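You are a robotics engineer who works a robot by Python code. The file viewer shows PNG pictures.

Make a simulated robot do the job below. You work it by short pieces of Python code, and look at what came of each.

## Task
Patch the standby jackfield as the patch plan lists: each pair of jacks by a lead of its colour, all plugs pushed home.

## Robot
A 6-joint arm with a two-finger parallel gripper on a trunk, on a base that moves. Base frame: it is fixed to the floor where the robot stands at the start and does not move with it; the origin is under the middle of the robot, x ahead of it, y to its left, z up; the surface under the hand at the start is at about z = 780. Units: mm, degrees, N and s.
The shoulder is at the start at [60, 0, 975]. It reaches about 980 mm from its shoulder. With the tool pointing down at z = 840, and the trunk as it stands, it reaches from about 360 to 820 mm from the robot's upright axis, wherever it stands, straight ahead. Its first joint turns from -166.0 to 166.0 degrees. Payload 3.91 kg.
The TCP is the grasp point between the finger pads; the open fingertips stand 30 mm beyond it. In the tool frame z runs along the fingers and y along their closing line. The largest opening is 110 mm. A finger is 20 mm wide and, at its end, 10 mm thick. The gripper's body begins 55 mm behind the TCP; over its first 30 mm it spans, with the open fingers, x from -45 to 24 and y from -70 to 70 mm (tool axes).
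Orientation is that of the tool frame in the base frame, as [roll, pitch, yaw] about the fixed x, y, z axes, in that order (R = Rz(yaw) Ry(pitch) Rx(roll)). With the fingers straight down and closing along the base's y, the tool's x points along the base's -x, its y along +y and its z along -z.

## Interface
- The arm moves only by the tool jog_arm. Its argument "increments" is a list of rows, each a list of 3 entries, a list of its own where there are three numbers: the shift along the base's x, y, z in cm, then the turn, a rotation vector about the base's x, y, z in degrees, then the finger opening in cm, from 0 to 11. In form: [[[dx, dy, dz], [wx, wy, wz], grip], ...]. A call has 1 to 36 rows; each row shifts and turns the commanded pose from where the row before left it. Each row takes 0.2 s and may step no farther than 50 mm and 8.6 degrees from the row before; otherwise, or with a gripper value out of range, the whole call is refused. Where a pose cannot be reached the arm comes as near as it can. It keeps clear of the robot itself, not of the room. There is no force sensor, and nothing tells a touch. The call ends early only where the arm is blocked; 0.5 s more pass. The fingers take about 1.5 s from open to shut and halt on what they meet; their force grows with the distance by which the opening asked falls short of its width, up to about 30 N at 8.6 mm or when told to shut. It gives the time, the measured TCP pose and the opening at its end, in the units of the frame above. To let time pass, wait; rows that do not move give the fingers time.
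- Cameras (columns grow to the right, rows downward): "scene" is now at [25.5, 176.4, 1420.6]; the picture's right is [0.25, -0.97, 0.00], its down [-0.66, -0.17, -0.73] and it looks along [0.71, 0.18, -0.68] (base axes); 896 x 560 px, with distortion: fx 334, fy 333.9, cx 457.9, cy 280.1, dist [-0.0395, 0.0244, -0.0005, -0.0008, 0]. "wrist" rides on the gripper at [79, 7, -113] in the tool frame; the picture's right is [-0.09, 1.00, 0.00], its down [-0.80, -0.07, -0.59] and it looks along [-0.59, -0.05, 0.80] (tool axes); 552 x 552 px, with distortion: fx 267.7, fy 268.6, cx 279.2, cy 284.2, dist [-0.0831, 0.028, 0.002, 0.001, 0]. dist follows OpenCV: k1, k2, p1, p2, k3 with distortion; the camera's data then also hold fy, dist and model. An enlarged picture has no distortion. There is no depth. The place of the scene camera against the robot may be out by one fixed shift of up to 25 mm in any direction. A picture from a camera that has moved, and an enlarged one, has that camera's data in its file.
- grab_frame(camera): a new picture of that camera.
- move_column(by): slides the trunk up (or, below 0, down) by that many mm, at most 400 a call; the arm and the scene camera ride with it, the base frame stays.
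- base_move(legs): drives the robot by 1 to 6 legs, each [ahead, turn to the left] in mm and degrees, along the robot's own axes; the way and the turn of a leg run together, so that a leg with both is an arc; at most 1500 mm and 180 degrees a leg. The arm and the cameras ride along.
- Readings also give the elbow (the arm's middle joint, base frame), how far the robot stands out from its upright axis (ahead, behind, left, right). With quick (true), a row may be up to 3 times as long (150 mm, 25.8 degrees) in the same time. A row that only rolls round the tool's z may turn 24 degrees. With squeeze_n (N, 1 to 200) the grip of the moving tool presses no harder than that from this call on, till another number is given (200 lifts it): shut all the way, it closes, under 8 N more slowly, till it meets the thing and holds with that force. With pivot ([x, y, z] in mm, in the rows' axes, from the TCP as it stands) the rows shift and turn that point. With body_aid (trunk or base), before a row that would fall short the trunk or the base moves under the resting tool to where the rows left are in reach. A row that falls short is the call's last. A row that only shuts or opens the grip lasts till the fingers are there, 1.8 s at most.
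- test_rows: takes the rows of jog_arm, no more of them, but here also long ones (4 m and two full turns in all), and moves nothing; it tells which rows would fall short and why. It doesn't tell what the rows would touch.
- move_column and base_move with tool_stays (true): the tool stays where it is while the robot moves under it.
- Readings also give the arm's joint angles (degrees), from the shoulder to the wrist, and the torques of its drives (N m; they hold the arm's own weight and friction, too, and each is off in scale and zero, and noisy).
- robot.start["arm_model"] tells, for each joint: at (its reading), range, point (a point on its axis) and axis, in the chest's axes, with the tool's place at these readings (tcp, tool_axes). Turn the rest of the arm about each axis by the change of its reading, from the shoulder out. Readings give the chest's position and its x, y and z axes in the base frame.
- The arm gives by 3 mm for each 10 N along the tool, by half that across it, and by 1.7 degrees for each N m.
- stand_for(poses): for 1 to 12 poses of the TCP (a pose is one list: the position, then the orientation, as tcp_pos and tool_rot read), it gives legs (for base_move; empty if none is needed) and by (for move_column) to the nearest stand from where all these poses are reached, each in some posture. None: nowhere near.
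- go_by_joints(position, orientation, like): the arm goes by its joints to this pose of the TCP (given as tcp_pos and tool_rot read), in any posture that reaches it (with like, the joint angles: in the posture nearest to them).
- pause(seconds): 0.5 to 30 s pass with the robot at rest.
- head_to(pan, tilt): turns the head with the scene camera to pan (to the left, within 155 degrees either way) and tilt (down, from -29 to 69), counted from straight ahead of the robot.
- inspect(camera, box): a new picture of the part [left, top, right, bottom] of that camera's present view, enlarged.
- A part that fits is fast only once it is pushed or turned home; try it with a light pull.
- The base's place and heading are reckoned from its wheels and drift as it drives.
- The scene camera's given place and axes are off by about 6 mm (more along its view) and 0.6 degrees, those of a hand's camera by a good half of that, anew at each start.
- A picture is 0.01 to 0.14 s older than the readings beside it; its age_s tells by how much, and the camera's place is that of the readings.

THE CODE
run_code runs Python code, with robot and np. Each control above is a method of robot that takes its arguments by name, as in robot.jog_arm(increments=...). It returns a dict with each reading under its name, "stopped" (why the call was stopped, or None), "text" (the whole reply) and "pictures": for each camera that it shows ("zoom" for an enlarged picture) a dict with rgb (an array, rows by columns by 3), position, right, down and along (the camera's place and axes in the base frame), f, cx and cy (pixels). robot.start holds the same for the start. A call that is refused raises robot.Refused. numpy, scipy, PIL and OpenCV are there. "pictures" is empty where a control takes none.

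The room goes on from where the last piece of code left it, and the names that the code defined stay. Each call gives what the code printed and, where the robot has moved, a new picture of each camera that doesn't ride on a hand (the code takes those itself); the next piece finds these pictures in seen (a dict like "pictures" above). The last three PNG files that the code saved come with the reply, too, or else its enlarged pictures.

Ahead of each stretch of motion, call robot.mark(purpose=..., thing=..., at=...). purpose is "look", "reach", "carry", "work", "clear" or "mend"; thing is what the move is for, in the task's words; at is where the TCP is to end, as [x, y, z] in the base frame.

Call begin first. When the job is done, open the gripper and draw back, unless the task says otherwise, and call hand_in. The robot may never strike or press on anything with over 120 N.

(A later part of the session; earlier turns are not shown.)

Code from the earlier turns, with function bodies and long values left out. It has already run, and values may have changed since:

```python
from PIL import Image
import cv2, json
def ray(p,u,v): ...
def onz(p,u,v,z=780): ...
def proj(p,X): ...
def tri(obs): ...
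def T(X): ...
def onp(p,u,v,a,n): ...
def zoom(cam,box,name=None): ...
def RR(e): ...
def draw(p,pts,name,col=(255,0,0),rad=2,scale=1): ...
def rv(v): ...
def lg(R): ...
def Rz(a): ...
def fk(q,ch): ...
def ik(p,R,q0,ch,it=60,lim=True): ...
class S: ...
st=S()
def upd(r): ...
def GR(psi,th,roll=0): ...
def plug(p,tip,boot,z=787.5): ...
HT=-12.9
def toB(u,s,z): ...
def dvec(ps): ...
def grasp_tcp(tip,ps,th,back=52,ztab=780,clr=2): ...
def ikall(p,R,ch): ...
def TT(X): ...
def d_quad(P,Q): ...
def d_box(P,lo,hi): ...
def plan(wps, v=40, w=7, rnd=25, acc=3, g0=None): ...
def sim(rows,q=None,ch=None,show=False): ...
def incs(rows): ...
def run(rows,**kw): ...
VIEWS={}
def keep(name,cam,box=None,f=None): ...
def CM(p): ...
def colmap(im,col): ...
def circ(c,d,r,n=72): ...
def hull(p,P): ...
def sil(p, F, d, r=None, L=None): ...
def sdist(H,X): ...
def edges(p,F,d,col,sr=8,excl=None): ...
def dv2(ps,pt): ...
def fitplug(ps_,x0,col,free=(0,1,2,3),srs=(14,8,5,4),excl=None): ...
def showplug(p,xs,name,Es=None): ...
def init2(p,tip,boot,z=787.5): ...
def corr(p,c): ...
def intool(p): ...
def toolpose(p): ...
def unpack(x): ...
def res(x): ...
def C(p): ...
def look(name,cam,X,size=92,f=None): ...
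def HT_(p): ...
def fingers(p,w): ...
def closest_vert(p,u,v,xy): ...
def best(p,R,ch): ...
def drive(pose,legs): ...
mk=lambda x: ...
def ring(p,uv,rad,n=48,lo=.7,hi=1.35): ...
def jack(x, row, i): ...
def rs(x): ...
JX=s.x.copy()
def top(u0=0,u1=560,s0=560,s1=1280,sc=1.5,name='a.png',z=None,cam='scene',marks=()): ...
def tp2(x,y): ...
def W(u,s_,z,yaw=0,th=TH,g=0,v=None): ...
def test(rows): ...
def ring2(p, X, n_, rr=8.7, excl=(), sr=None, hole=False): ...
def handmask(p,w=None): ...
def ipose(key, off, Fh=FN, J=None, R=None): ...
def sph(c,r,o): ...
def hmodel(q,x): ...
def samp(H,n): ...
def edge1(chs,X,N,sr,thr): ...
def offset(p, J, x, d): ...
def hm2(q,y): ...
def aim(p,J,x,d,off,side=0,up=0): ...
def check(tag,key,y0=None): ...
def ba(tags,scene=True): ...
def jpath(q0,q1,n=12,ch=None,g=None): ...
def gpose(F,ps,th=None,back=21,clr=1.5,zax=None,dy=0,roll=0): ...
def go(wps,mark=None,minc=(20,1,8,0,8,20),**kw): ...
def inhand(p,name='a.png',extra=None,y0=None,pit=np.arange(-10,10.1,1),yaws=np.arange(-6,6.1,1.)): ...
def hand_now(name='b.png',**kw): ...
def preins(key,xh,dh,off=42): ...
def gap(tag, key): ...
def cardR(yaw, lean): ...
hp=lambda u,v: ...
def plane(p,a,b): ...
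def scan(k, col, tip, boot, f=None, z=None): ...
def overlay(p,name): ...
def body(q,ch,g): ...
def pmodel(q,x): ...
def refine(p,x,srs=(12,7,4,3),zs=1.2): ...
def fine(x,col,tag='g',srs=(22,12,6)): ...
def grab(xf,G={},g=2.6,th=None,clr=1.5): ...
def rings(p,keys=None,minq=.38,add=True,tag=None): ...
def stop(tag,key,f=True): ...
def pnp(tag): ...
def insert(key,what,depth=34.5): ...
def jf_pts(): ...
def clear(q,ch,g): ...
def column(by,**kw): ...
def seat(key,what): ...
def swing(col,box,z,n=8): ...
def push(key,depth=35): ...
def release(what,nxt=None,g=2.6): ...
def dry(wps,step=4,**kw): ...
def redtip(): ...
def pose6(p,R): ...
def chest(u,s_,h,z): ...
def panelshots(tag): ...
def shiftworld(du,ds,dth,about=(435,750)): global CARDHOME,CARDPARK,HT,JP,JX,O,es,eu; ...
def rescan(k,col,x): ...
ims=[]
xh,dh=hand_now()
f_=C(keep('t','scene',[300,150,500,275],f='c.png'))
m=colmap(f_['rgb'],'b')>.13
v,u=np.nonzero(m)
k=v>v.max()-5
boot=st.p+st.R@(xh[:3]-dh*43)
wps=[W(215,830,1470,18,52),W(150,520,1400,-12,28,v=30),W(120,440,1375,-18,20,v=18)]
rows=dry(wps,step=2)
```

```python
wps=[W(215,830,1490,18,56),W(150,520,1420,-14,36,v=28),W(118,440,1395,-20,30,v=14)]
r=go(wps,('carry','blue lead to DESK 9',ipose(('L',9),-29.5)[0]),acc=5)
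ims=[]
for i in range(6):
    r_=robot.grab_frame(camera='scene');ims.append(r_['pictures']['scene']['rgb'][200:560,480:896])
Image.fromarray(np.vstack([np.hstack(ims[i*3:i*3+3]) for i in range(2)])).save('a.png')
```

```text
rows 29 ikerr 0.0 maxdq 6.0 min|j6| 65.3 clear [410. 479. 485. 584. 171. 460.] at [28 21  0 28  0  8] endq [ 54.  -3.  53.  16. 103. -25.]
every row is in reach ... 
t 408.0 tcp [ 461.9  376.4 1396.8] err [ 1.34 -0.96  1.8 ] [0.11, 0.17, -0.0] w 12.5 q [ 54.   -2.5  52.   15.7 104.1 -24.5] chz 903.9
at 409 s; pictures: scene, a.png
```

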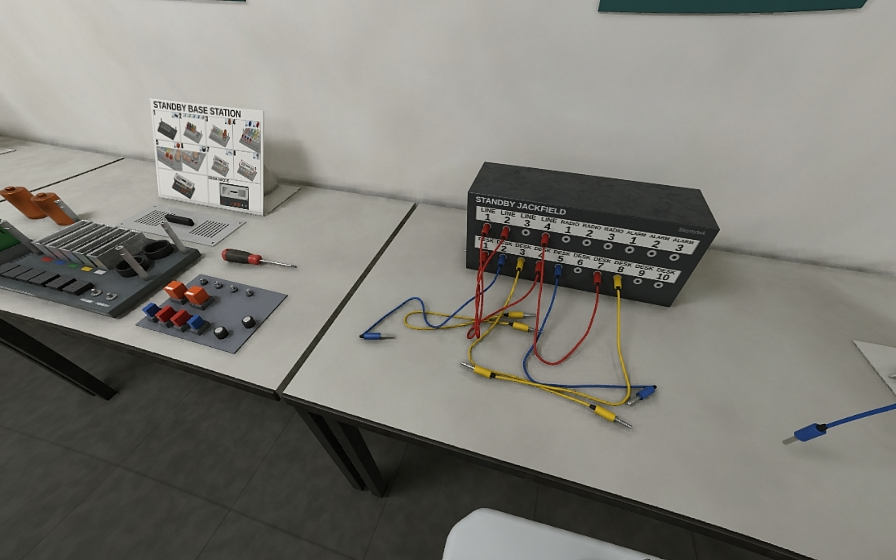

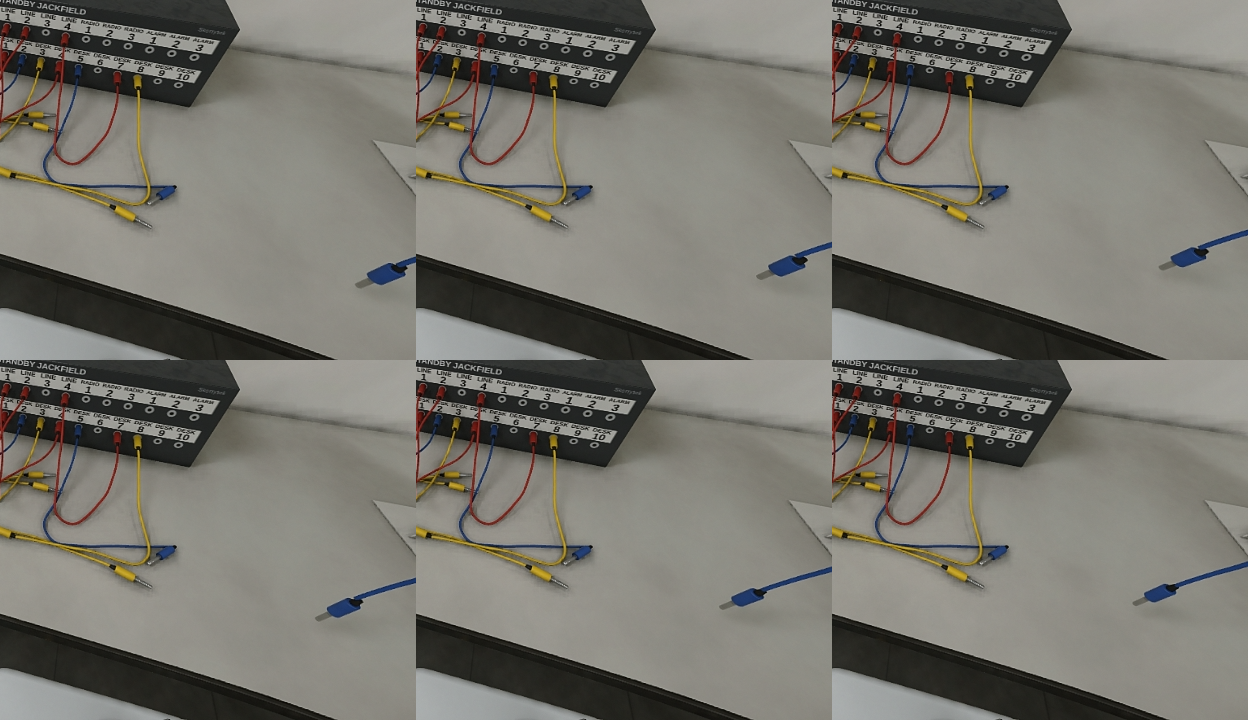

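```python
def tiptrack(col,box,z,n=12,far=(1000,350)):
    out=[]
    for i in range(n):
        f_=C(keep('t','scene'));m=colmap(f_['rgb'],col)>.15;mm=np.zeros_like(m);mm[box[1]:box[3],box[0]:box[2]]=1;v,u=np.nonzero(m&mm)
        if len(v): d=np.hypot(u-far[0],v-far[1]);k=d>d.max()-5;out.append(T(onz(f_,u[k].mean(),v[k].mean(),z)))
    out=np.array(out)[:,:2];print(out.round(0).tolist(),'mean',out.mean(0).round(0));return out
o=tiptrack('b',[690,330,896,540],1395-540,n=14)
p_,R_=preins(('L',9),xh,dh)
wl=[W(128,446,1335,-18,30,v=22),W(190,505,1240,-10,30),W(265,580,1120,-3,34)]
rows=dry(wl,step=2,v=36)
```

```text
[[108.0, 418.0], [117.0, 434.0], [127.0, 447.0], [134.0, 455.0], [137.0, 454.0], [120.0, 424.0], [109.0, 407.0], [108.0, 413.0], [114.0, 426.0], [122.0, 440.0], [130.0, 451.0], [134.0, 456.0], [134.0, 454.0], [131.0, 445.0]] mean [123. 438.]
rows 13 ikerr 0.0 maxdq 6.4 min|j6| 50.0 clear [362. 178. 253. 310. 182. 414.] at [ 8 12 12 12  0 12] endq [ 22. -13. 111.  12.  50. -22.]
0 [ 120.  441. 1385.] [ 54.  -4.  57.  16. 101. -25.] 0.0
2 [ 128.  447. 1345.] [ 52.  -9.  69.  15.  94. -27.] 0.0
4 [ 152.  468. 1299.] [ 47. -12.  80.  14.  85. -27.] 0.0
6 [ 186.  501. 1246.] [ 39. -14.  91.  13.  76. -26.] 0.0
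8 [ 220.  535. 1193.] [ 31. -15. 100.  12.  65. -24.] 0.0
10 [ 251.  566. 1142.] [ 24. -14. 108.  12.  55. -22.] 0.0
12 [ 265.  580. 1120.] [ 22. -13. 111.  12.  50. -22.] 0.0
at 413 s; pictures: none, as the robot has not moved
```

```python
r=go(wl,None,v=36)
if r:
    ims=[]
    for i in range(4):
        r_=robot.grab_frame(camera='scene');ims.append(r_['pictures']['scene']['rgb'][200:560,480:896])
    Image.fromarray(np.vstack([np.hstack(ims[i*2:i*2+2]) for i in range(2)])).save('a.png')
```

```text
rows 13 ikerr 0.0 maxdq 6.4 min|j6| 50.0 clear [362. 178. 253. 310. 182. 414.] at [ 8 12 12 12  0 12] endq [ 22. -13. 111.  12.  50. -22.]
every row is in reach ... 
t 418.3 tcp [ 636.3  478.9 1121.3] err [ 0.29 -0.58  1.3 ] [0.19, 0.05, 0.11] w 12.5 q [ 21.8 -13.1 110.5  12.3  50.6 -21.9] chz 903.9
at 419 s; pictures: scene, a.png
```

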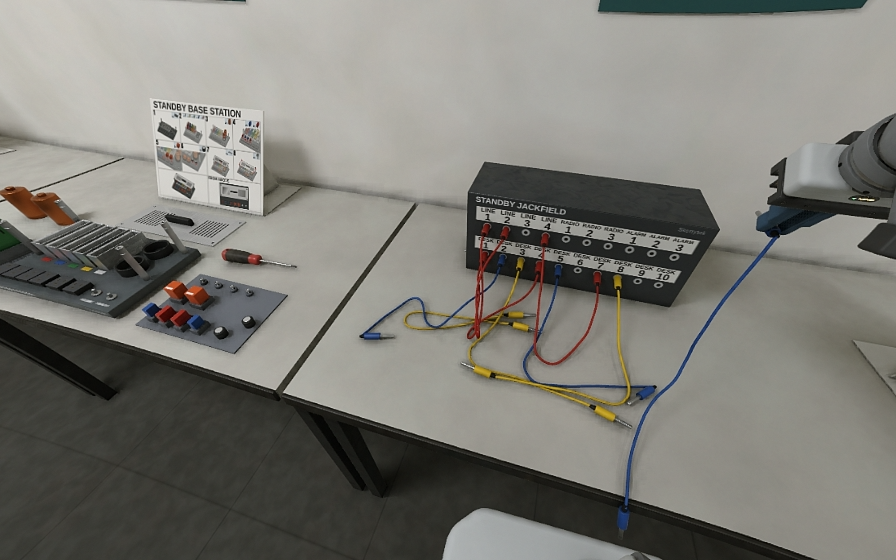

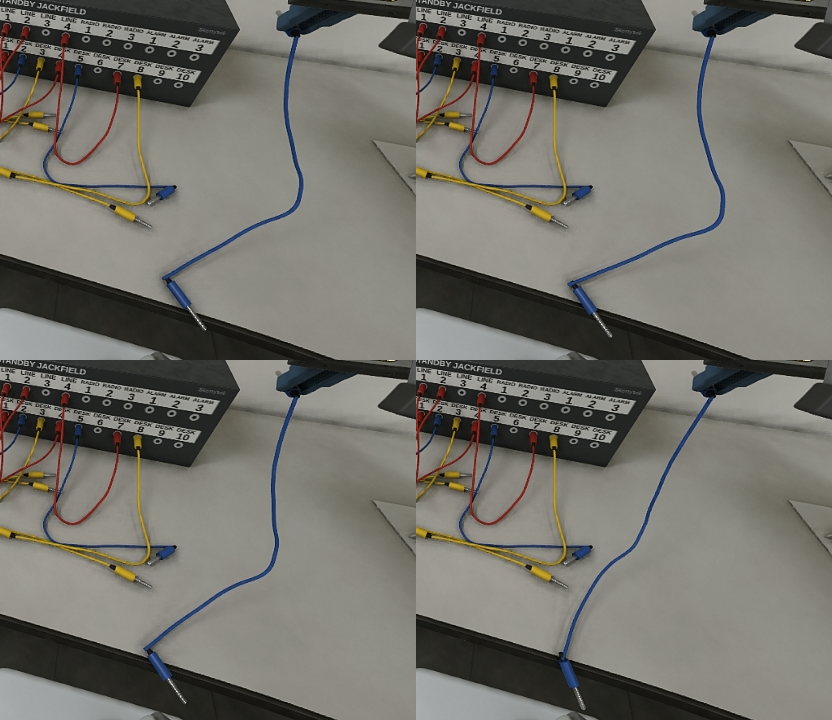

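```python
ims=[]
for i in range(4):
    ims.append(keep('t','scene',[540,440,732,560])['rgb'][::2,::2])
Image.fromarray(np.vstack([np.hstack(ims[i*2:i*2+2]) for i in range(2)])).save('a.png')
keep('s0','scene',f='b.png');
```

```text
at 422 s; pictures: a.png, b.png
```

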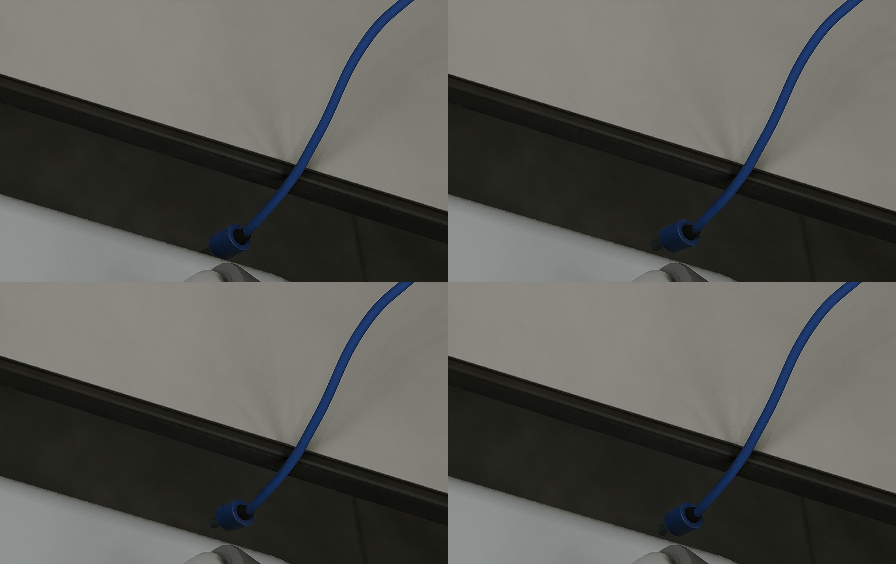

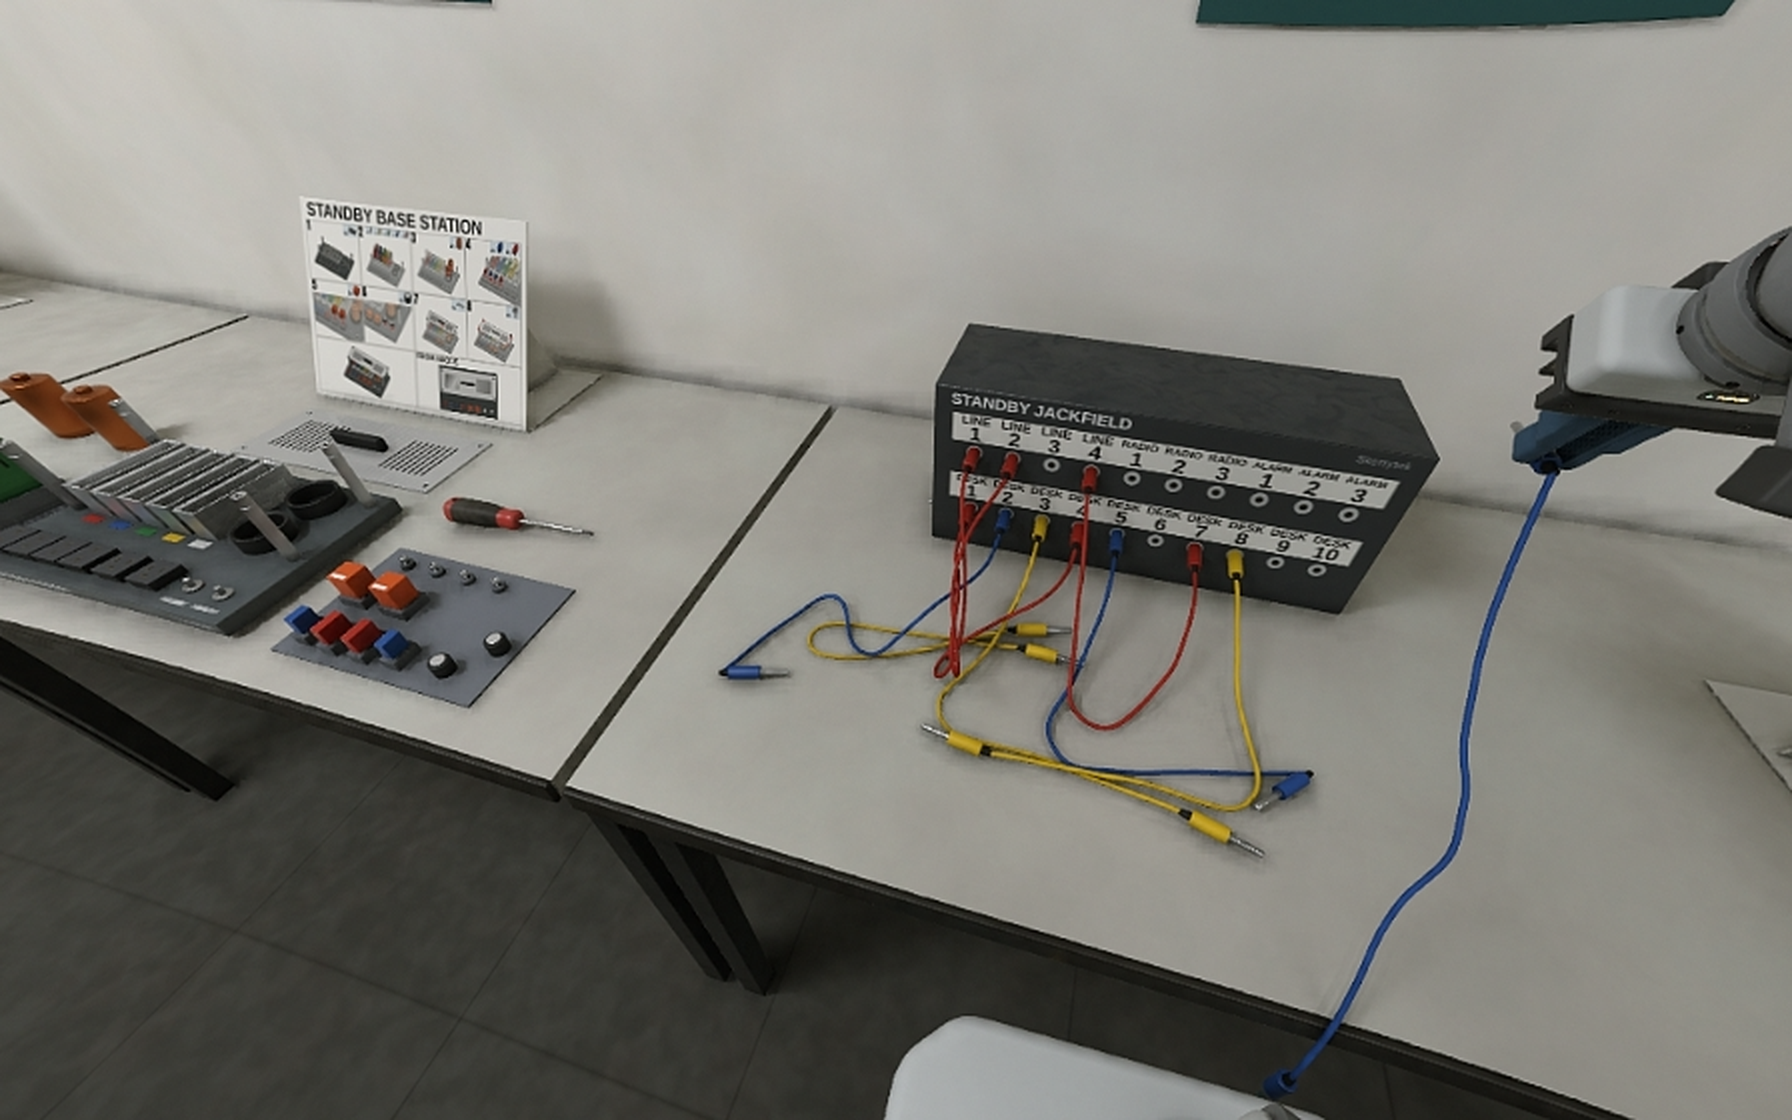

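```python
wps=[W(315,560,1195,-5,34,v=24),W(470,505,1165,-8,38,v=22)]
r=go(wps,('mend','free plug of the blue lead back onto the table',wps[-1][0]))
if r:
    top(-20,460,260,900,sc=1.6,name='a.png');keep('s0','scene',f='b.png');
```

```text
rows 13 ikerr 0.0 maxdq 4.7 min|j6| 50.6 clear [321. 142. 197. 318. 161. 207.] at [12 12 12  0 12 12] endq [ 21.  17.  71.   8.  55. -13.]
every row is in reach ... 
t 427.1 tcp [ 817.3  359.4 1166.6] err [-0.75  0.4   1.6 ] [0.07, -0.03, 0.26] w 12.5 q [ 21.3  17.   70.7   8.5  55.2 -13.8] chz 903.9
at 428 s; pictures: scene, a.png, b.png
```

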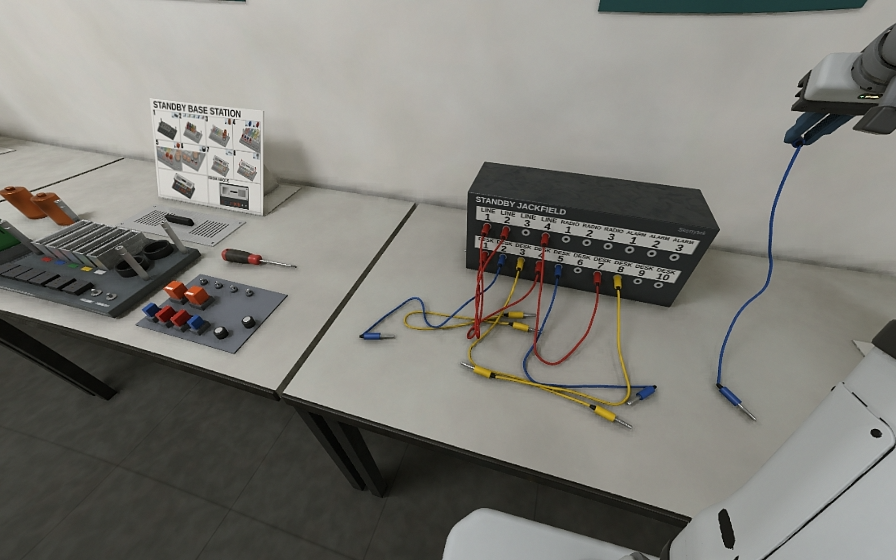

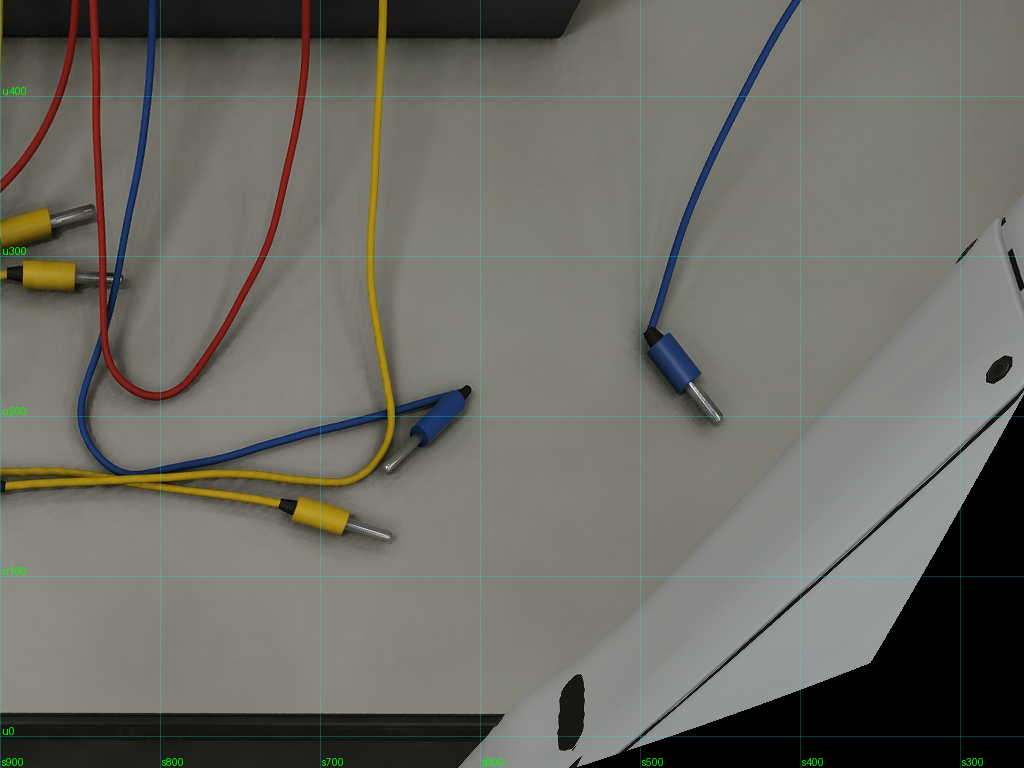

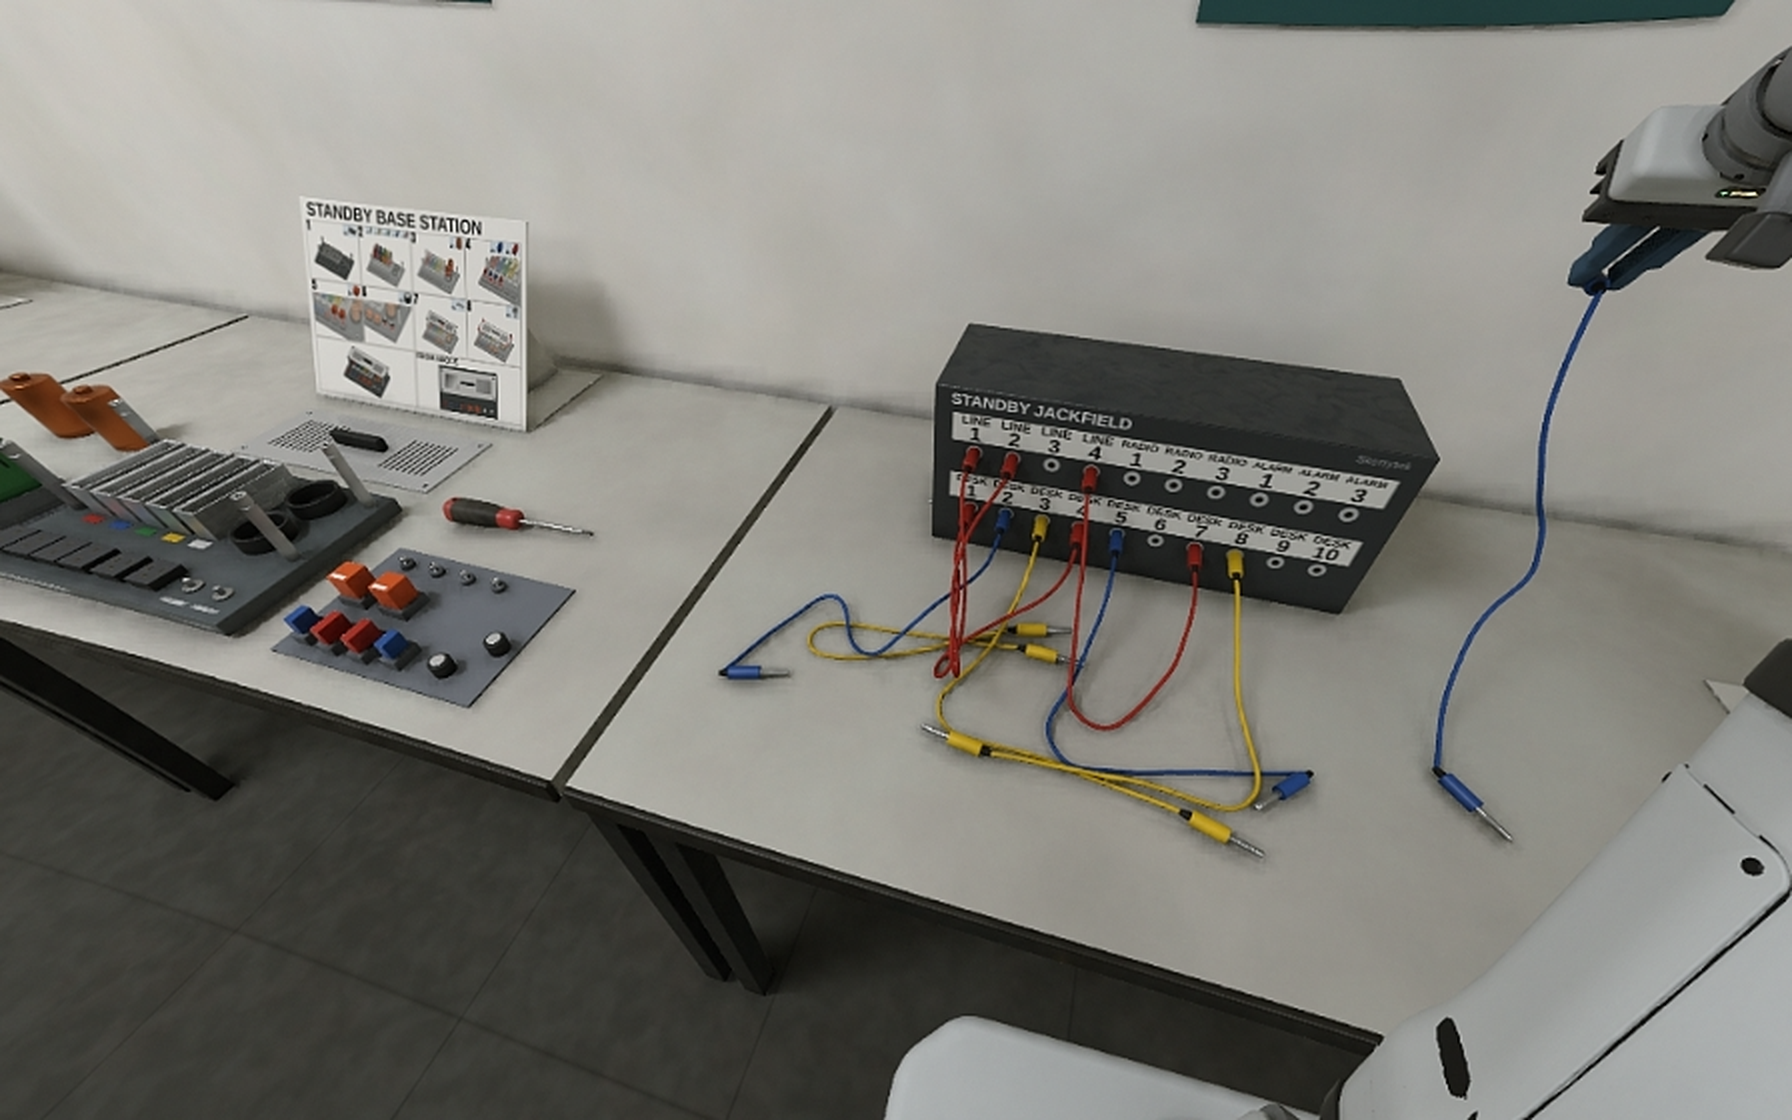

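```python
robot.mark(purpose='carry',thing='blue lead to DESK 9',at=ipose(('L',9),-29.5)[0].tolist())
column(-88)
xh,dh=hand_now()
p_,R_=preins(('L',9),xh,dh)
wps=[W(395,490,975,-6,38),W(325,570,905,0,38),(p_+[0,0,16]-dvec(HT)*10,R_,0,24),(p_,R_,0,20)]
rows=dry(wps,step=2,v=36)
r=go(wps,None,v=36)
if r: check('L9a',('L',9))
```

```text
t 429.3 None chz 814.9 tcp-cp [-0.55 -1.3   2.1 ]
hand [-0.34  0.19  0.69  0.58 -0.14]
rows 14 ikerr 0.0 maxdq 7.0 min|j6| 15.9 clear [272.  39.  62.  55.  92. 213.] at [ 3  2  4 13  0  0] endq [ 11.  -1. 127.  19.  16. -25.]
0 [ 465.  504. 1069.] [ 21.  16.  74.   9.  53. -14.] 0.0
2 [ 435.  498. 1029.] [ 23.  12.  85.  12.  46. -20.] 0.0
4 [396. 497. 978.] [ 26.   7.  99.  18.  38. -28.] 0.0
6 [359. 532. 939.] [ 24.   2. 111.  22.  32. -35.] 0.0
8 [330. 573. 907.] [ 21.  -1. 121.  25.  26. -38.] 0.0
10 [323. 611. 889.] [ 15.  -3. 125.  23.  22. -32.] 0.0
12 [328. 636. 869.] [ 11.  -1. 127.  20.  17. -26.] 0.0
rows 14 ikerr 0.0 maxdq 7.0 min|j6| 15.9 clear [272.  39.  62.  55.  92. 213.] at [ 3  2  4 13  0  0] endq [ 11.  -1. 127.  19.  16. -25.]
every row is in reach ... 
t 432.5 tcp [712.7 521.2 866.9] err [-0.76 -1.01  2.62] [0.2, 0.14, 0.19] w 12.5 q [ 10.8  -0.6 126.9  19.3  16.6 -25.3] chz 814.9
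pnp [-0.11  1.47  0.71  0.1  -0.02 -0.  ] 0.1 3 hand [-0.79  0.3   1.04  0.81 -0.35] tip off [-43.32  -1.87   2.77] dir [-0.17 -0.52]
at 433 s; pictures: scene, b.png, a.png
```

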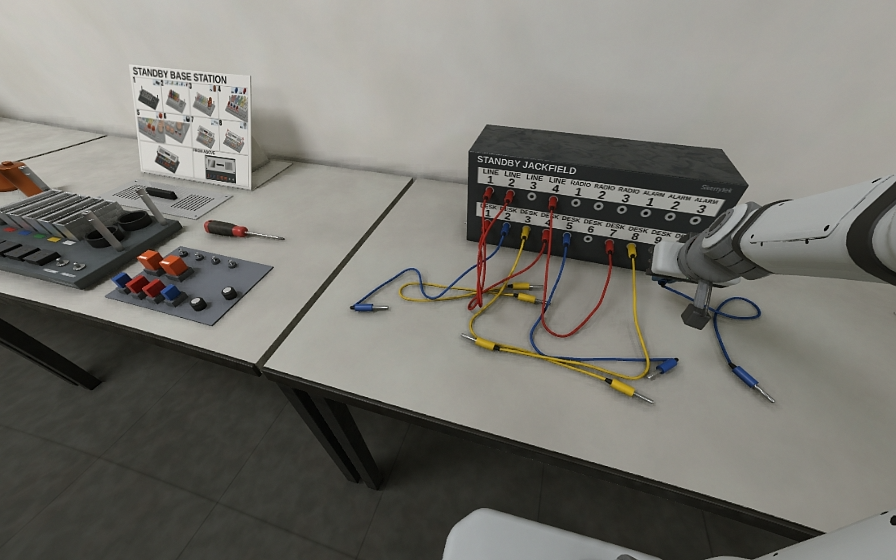

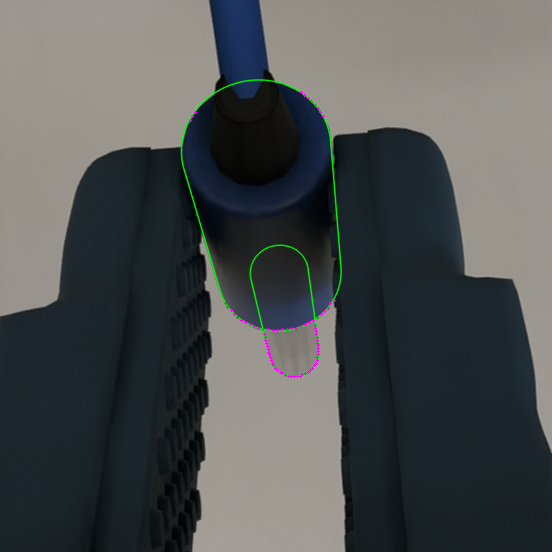

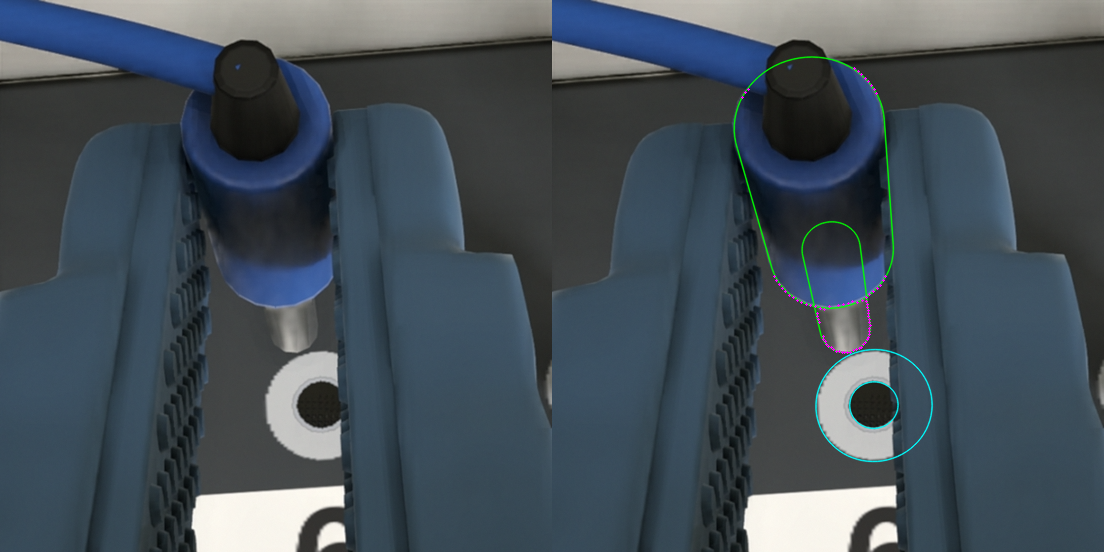

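```python
ok=seat(('L',9),'blue plug in DESK 9')
keep('w0','wrist',f='b.png')
top(60,460,380,1280,sc=1.6,name='c.png');
```

```text
t 434.1 tcp [752.4 512.7 862.9] err [ 0.04 -1.83  1.95] [-0.12, -0.17, -0.17] w 12.5 q [  9.6   4.8 121.7  18.3  15.2 -23.6] chz 814.9
pnp [ 1.45 -0.11  0.96  0.14 -0.04 -0.04] 0.15 3 hand [-0.83  0.1   0.74  0.47 -0.06] tip off [-3.59 -0.67 -0.04] dir [0.02 0.67]
stopped None lag 8.9 F 40.1 -0.8 -17.9 gap -0.1 4 w 12.5
released, gap (np.float64(0.1903316533372539), 3)
at 437 s; pictures: scene, a.png, b.png, c.png
```

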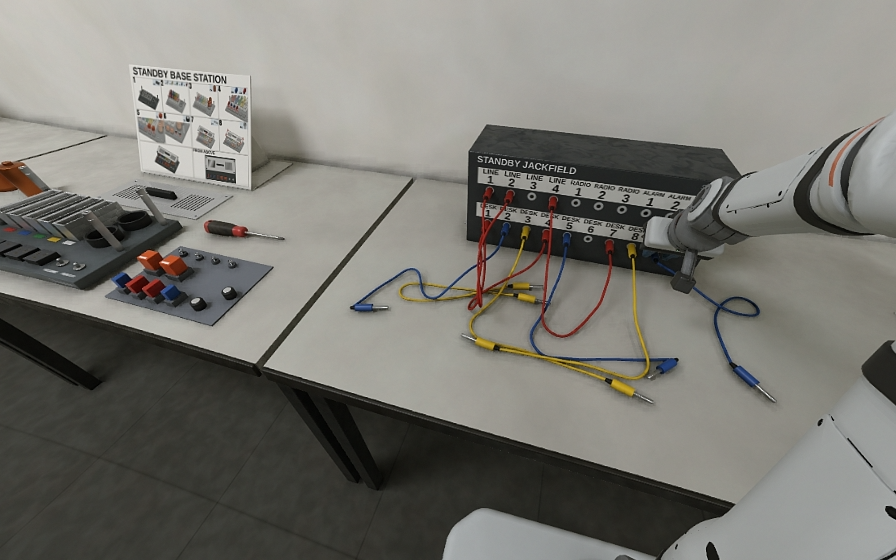

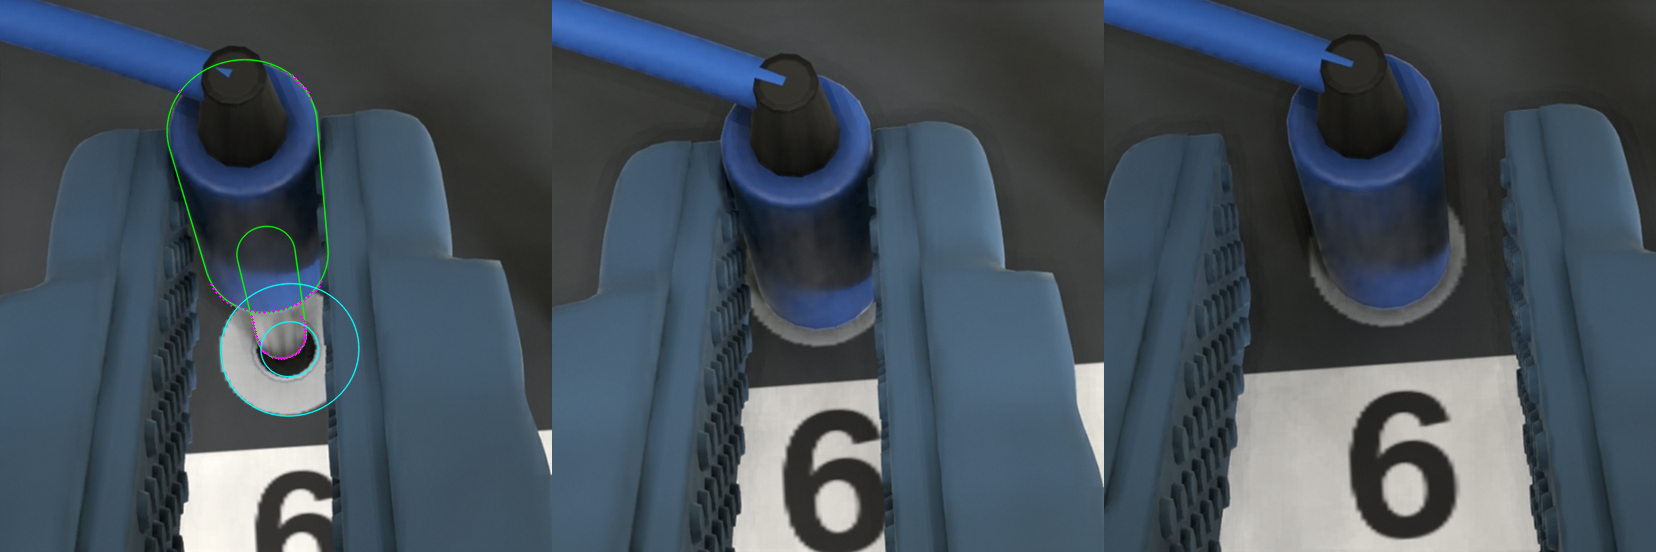

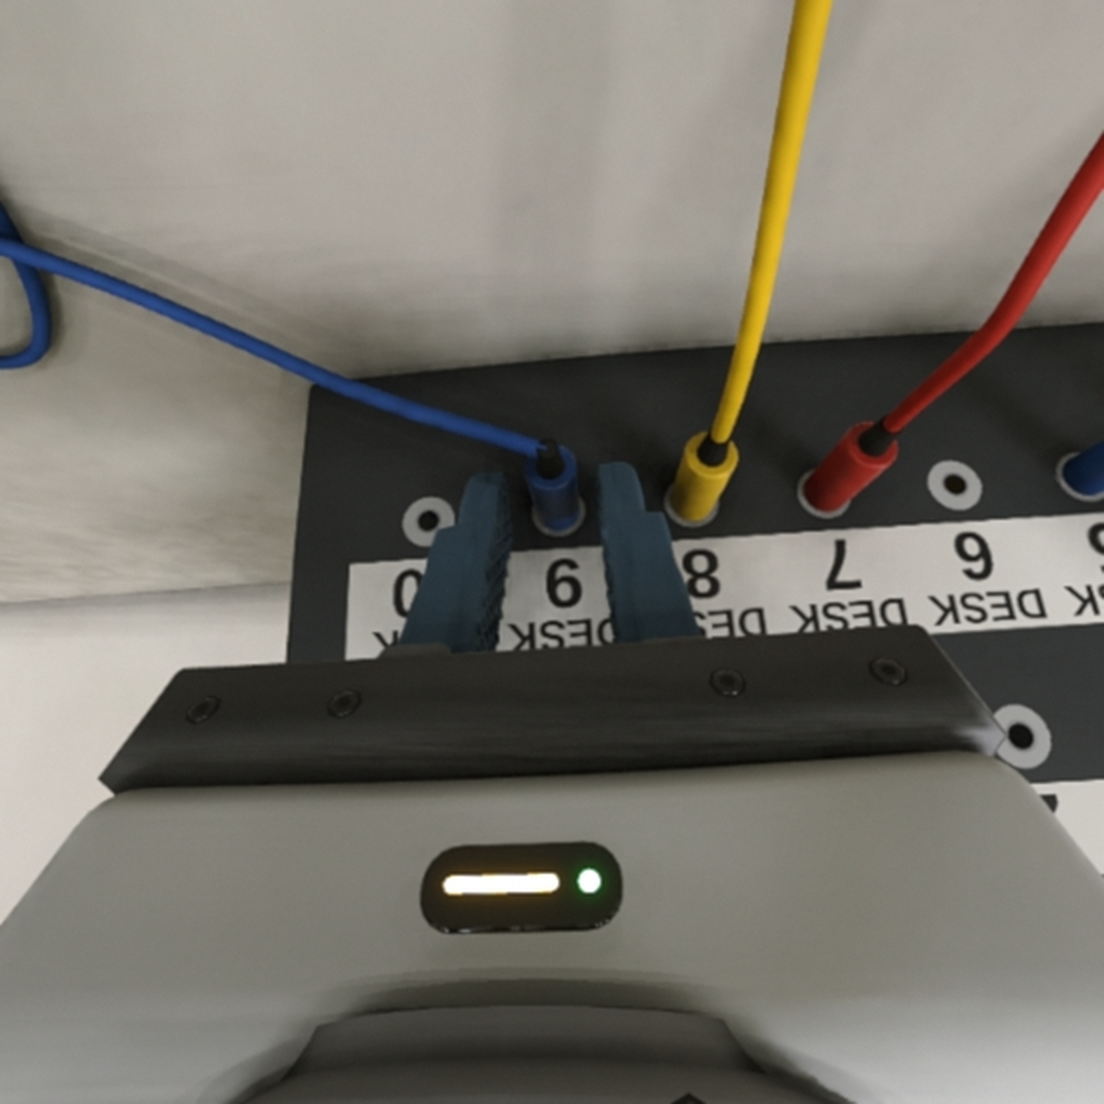

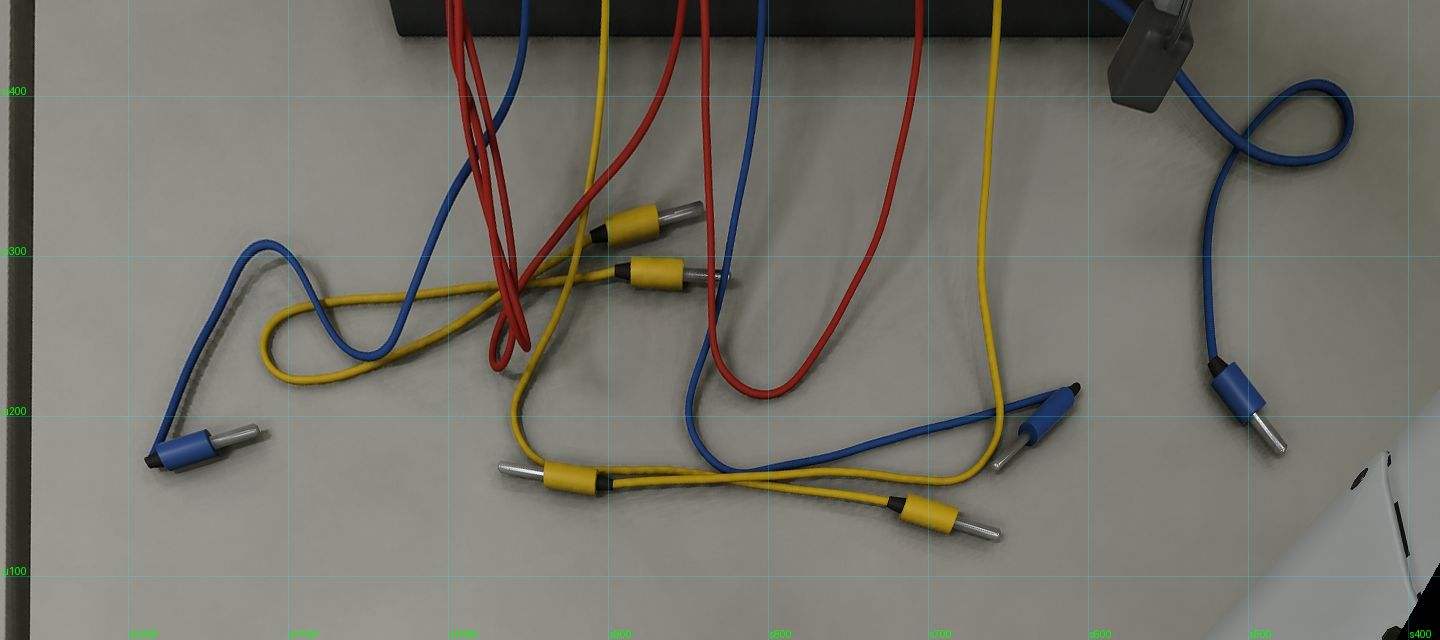

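```python
st.cp=st.cp+[0,-1.2,2.0]   # offset of the commanded pose since the base and trunk moves
x=scan('b5','b',(191,1117),(171,1188),'b.png')
gp,gR=gpose(x[:3],x[3]);n=dvec(JX[3]);print(best(gp,gR,st.ch))
wps=[(st.cp+[0,0,24]-n*10,st.cR,2.6,18),W(320,660,965,-2,32,2.5),W(225,880,985,-32,30,2.5),W(185,1110,945,-64,36,2.5),(gp+[0,0,56],gR,2.5,30),(gp+[0,0,30],gR,2.5,16)]
rows=dry(wps,step=2,w=7.8,v=46);test(rows)
```

```text
b5 [ 180.  1146.   788.5] -72.4 m 0.39 100
[-63.23  44.41  66.96 -24.73  97.87 140.72]
rows 21 ikerr 0.0 maxdq 18.5 min|j6| 17.5 clear [423.  12.  37.  33.  79. 282.] at [ 1  0  0 20 20  0] endq [-63.  43.  64. -25. 101. 139.]
0 [396. 641. 875.] [  9.   7. 116.  13.  19. -18.] 0.0
2 [369. 647. 913.] [  8.   2. 116.   8.  27. -11.] 0.0
4 [315. 677. 964.] [  3.  -7. 115.  -3.  40.   5.] 0.0
6 [278. 757. 974.] [-14. -10. 116. -21.  48.  42.] 0.0
8 [242. 840. 981.] [-31.  -7. 112. -30.  62.  71.] 0.0
10 [217. 925. 977.] [-45.   1. 105. -32.  75.  94.] 0.0
12 [ 202. 1013.  962.] [-54.  13.  92. -32.  86. 112.] 0.0
14 [ 187. 1097.  944.] [-59.  26.  76. -29.  98. 125.] 0.0
16 [ 178. 1141.  909.] [-62.  35.  69. -27. 102. 132.] 0.0
18 [ 172. 1170.  867.] [-63.  41.  64. -26. 103. 137.] 0.0
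20 [ 170. 1176.  843.] [-63.  43.  64. -25. 101. 139.] 0.0
every row is in reach ...
at 437 s; pictures: scene, b.png
```

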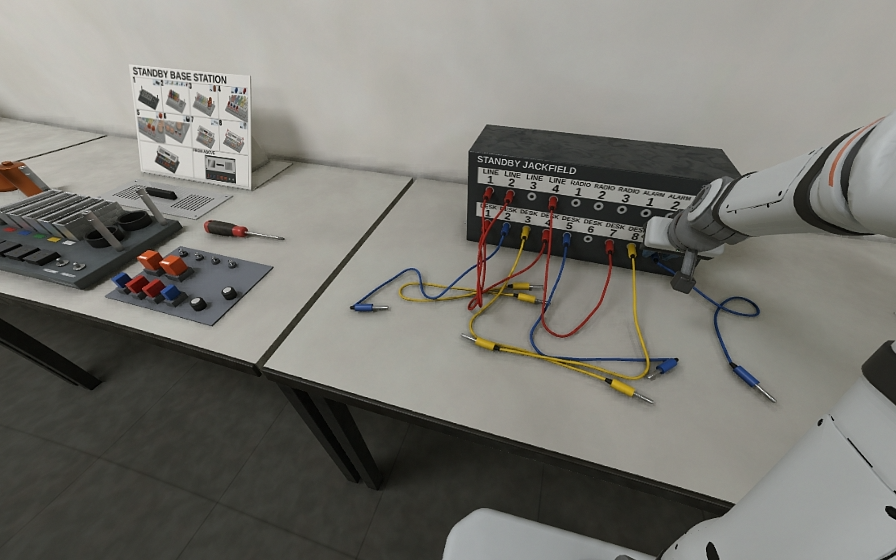

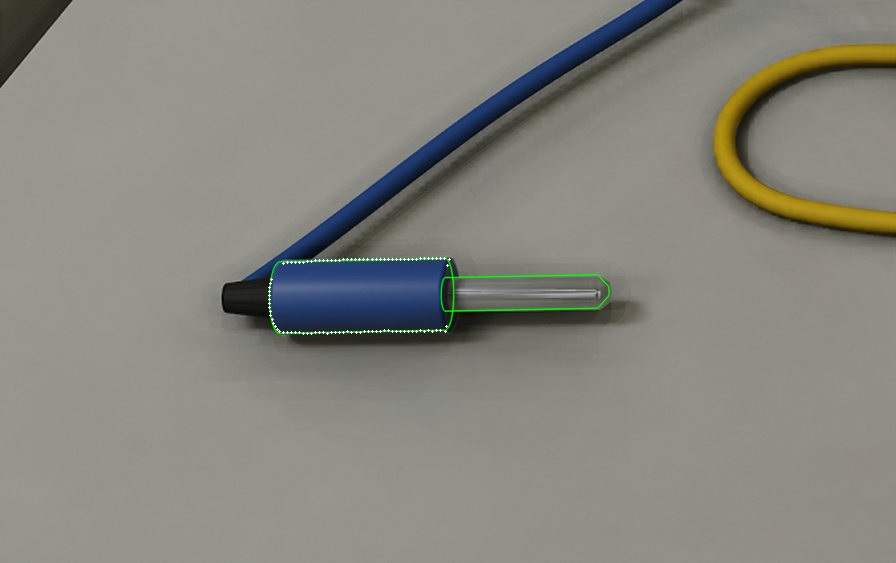

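```python
wps=[(w[0],w[1],2.6)+tuple(w[3:]) for w in wps]
r=go(wps,('reach','free plug of the blue lead in DESK 2',gp),w=7.8,v=46)
if r:
    xf=fine(x,'b');keep('w0','wrist',f='b.png')
```

```text
rows 21 ikerr 0.0 maxdq 18.5 min|j6| 17.5 clear [423.  12.  37.  33.  79. 282.] at [ 1  0  0 20 20  0] endq [-63.  43.  64. -25. 101. 139.]
every row is in reach ... 
t 441.4 tcp [ 682.2 1081.6  843.4] err [0.07 0.38 0.33] [0.02, -0.24, 0.19] w 25.3 q [-63.2  43.2  64.5 -25.2 101.  139.2] chz 814.7
plug [ 176.27 1147.12  789.73] -73.1 pitch -0.7 shift [-3.33  1.93  1.23 -0.68 -0.66] track [-0.63  0.03  0.7 ]
at 441 s; pictures: scene, a.png, b.png
```

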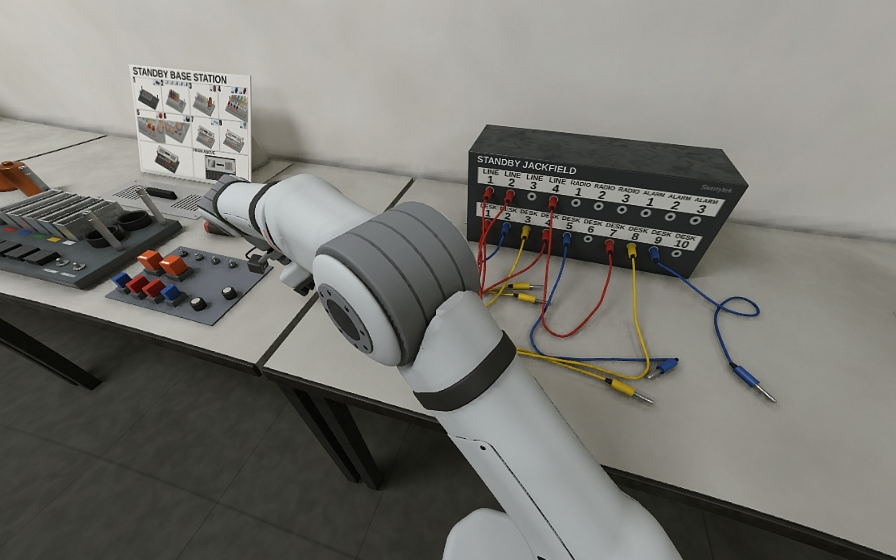

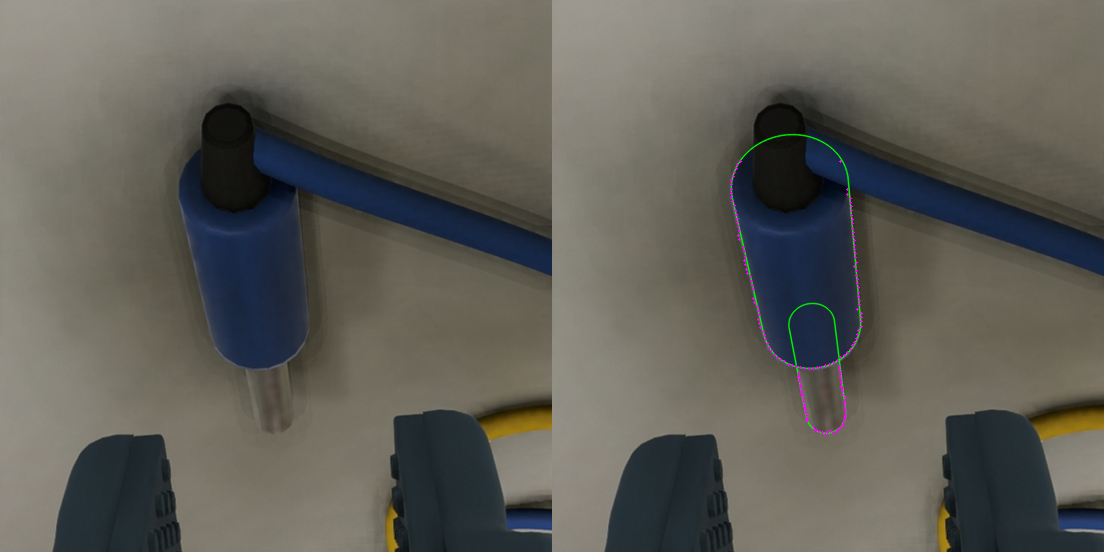

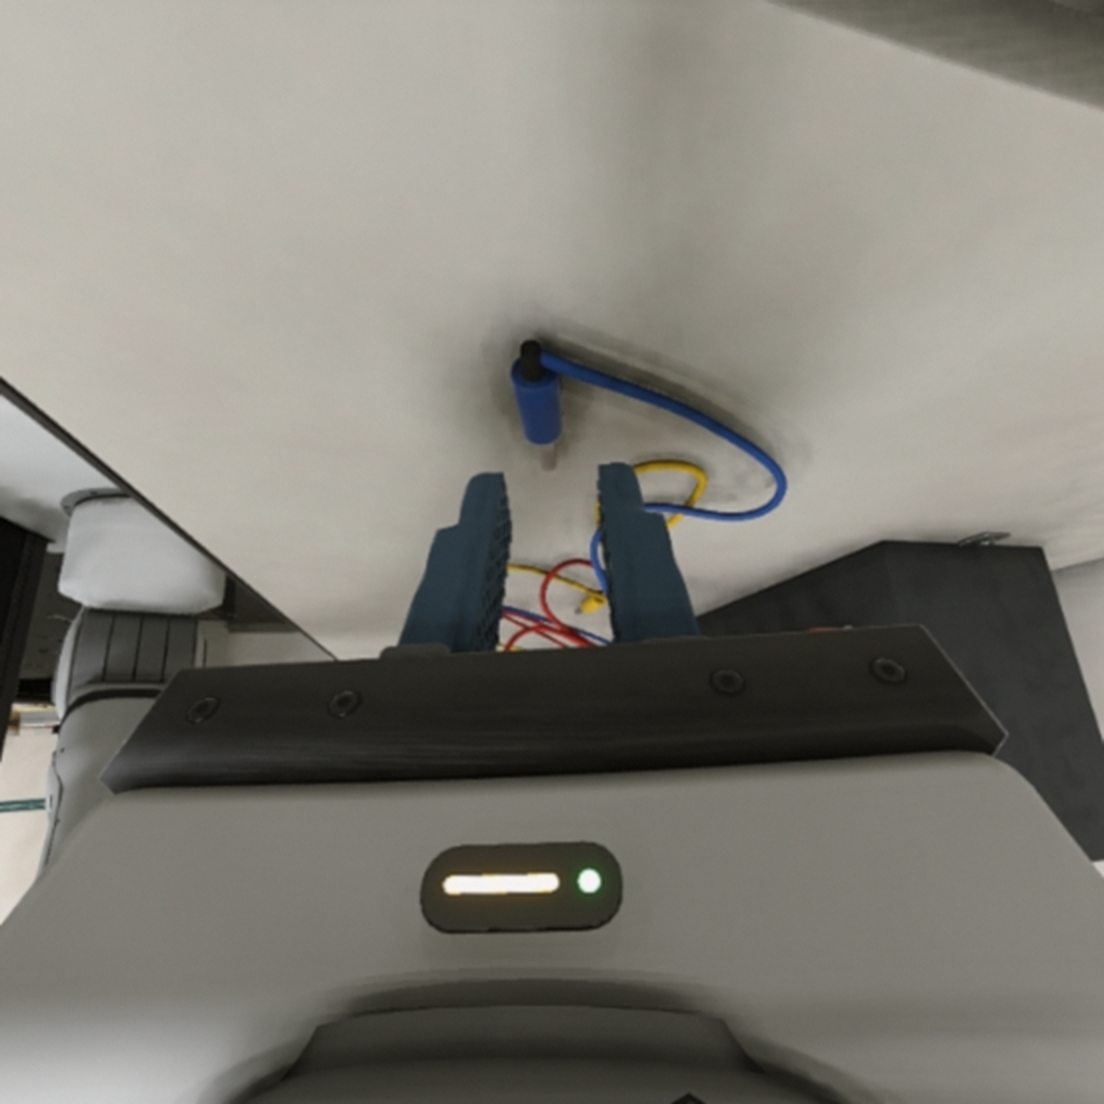

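```python
def rel(p,uv,x,z):
    X=onz(C(p),*uv,z)-x[:3];return np.array([-(X@dvec(x[3])),X@dvec(x[3]+90)]).round(1)
for uv in((300,172),(400,208),(480,235),(550,258)): print([rel(VIEWS['g'],uv,xf,z) for z in(785,788.5)])
```

```text
[array([25.5,  7.2]), array([30.2,  7.2])]
[array([16.7, 19.3]), array([21.8, 18.9])]
[array([ 9.5, 29.9]), array([14.8, 29.2])]
[array([ 2.8, 39.9]), array([ 8.3, 38.8])]
at 441 s; pictures: none, as the robot has not moved
```

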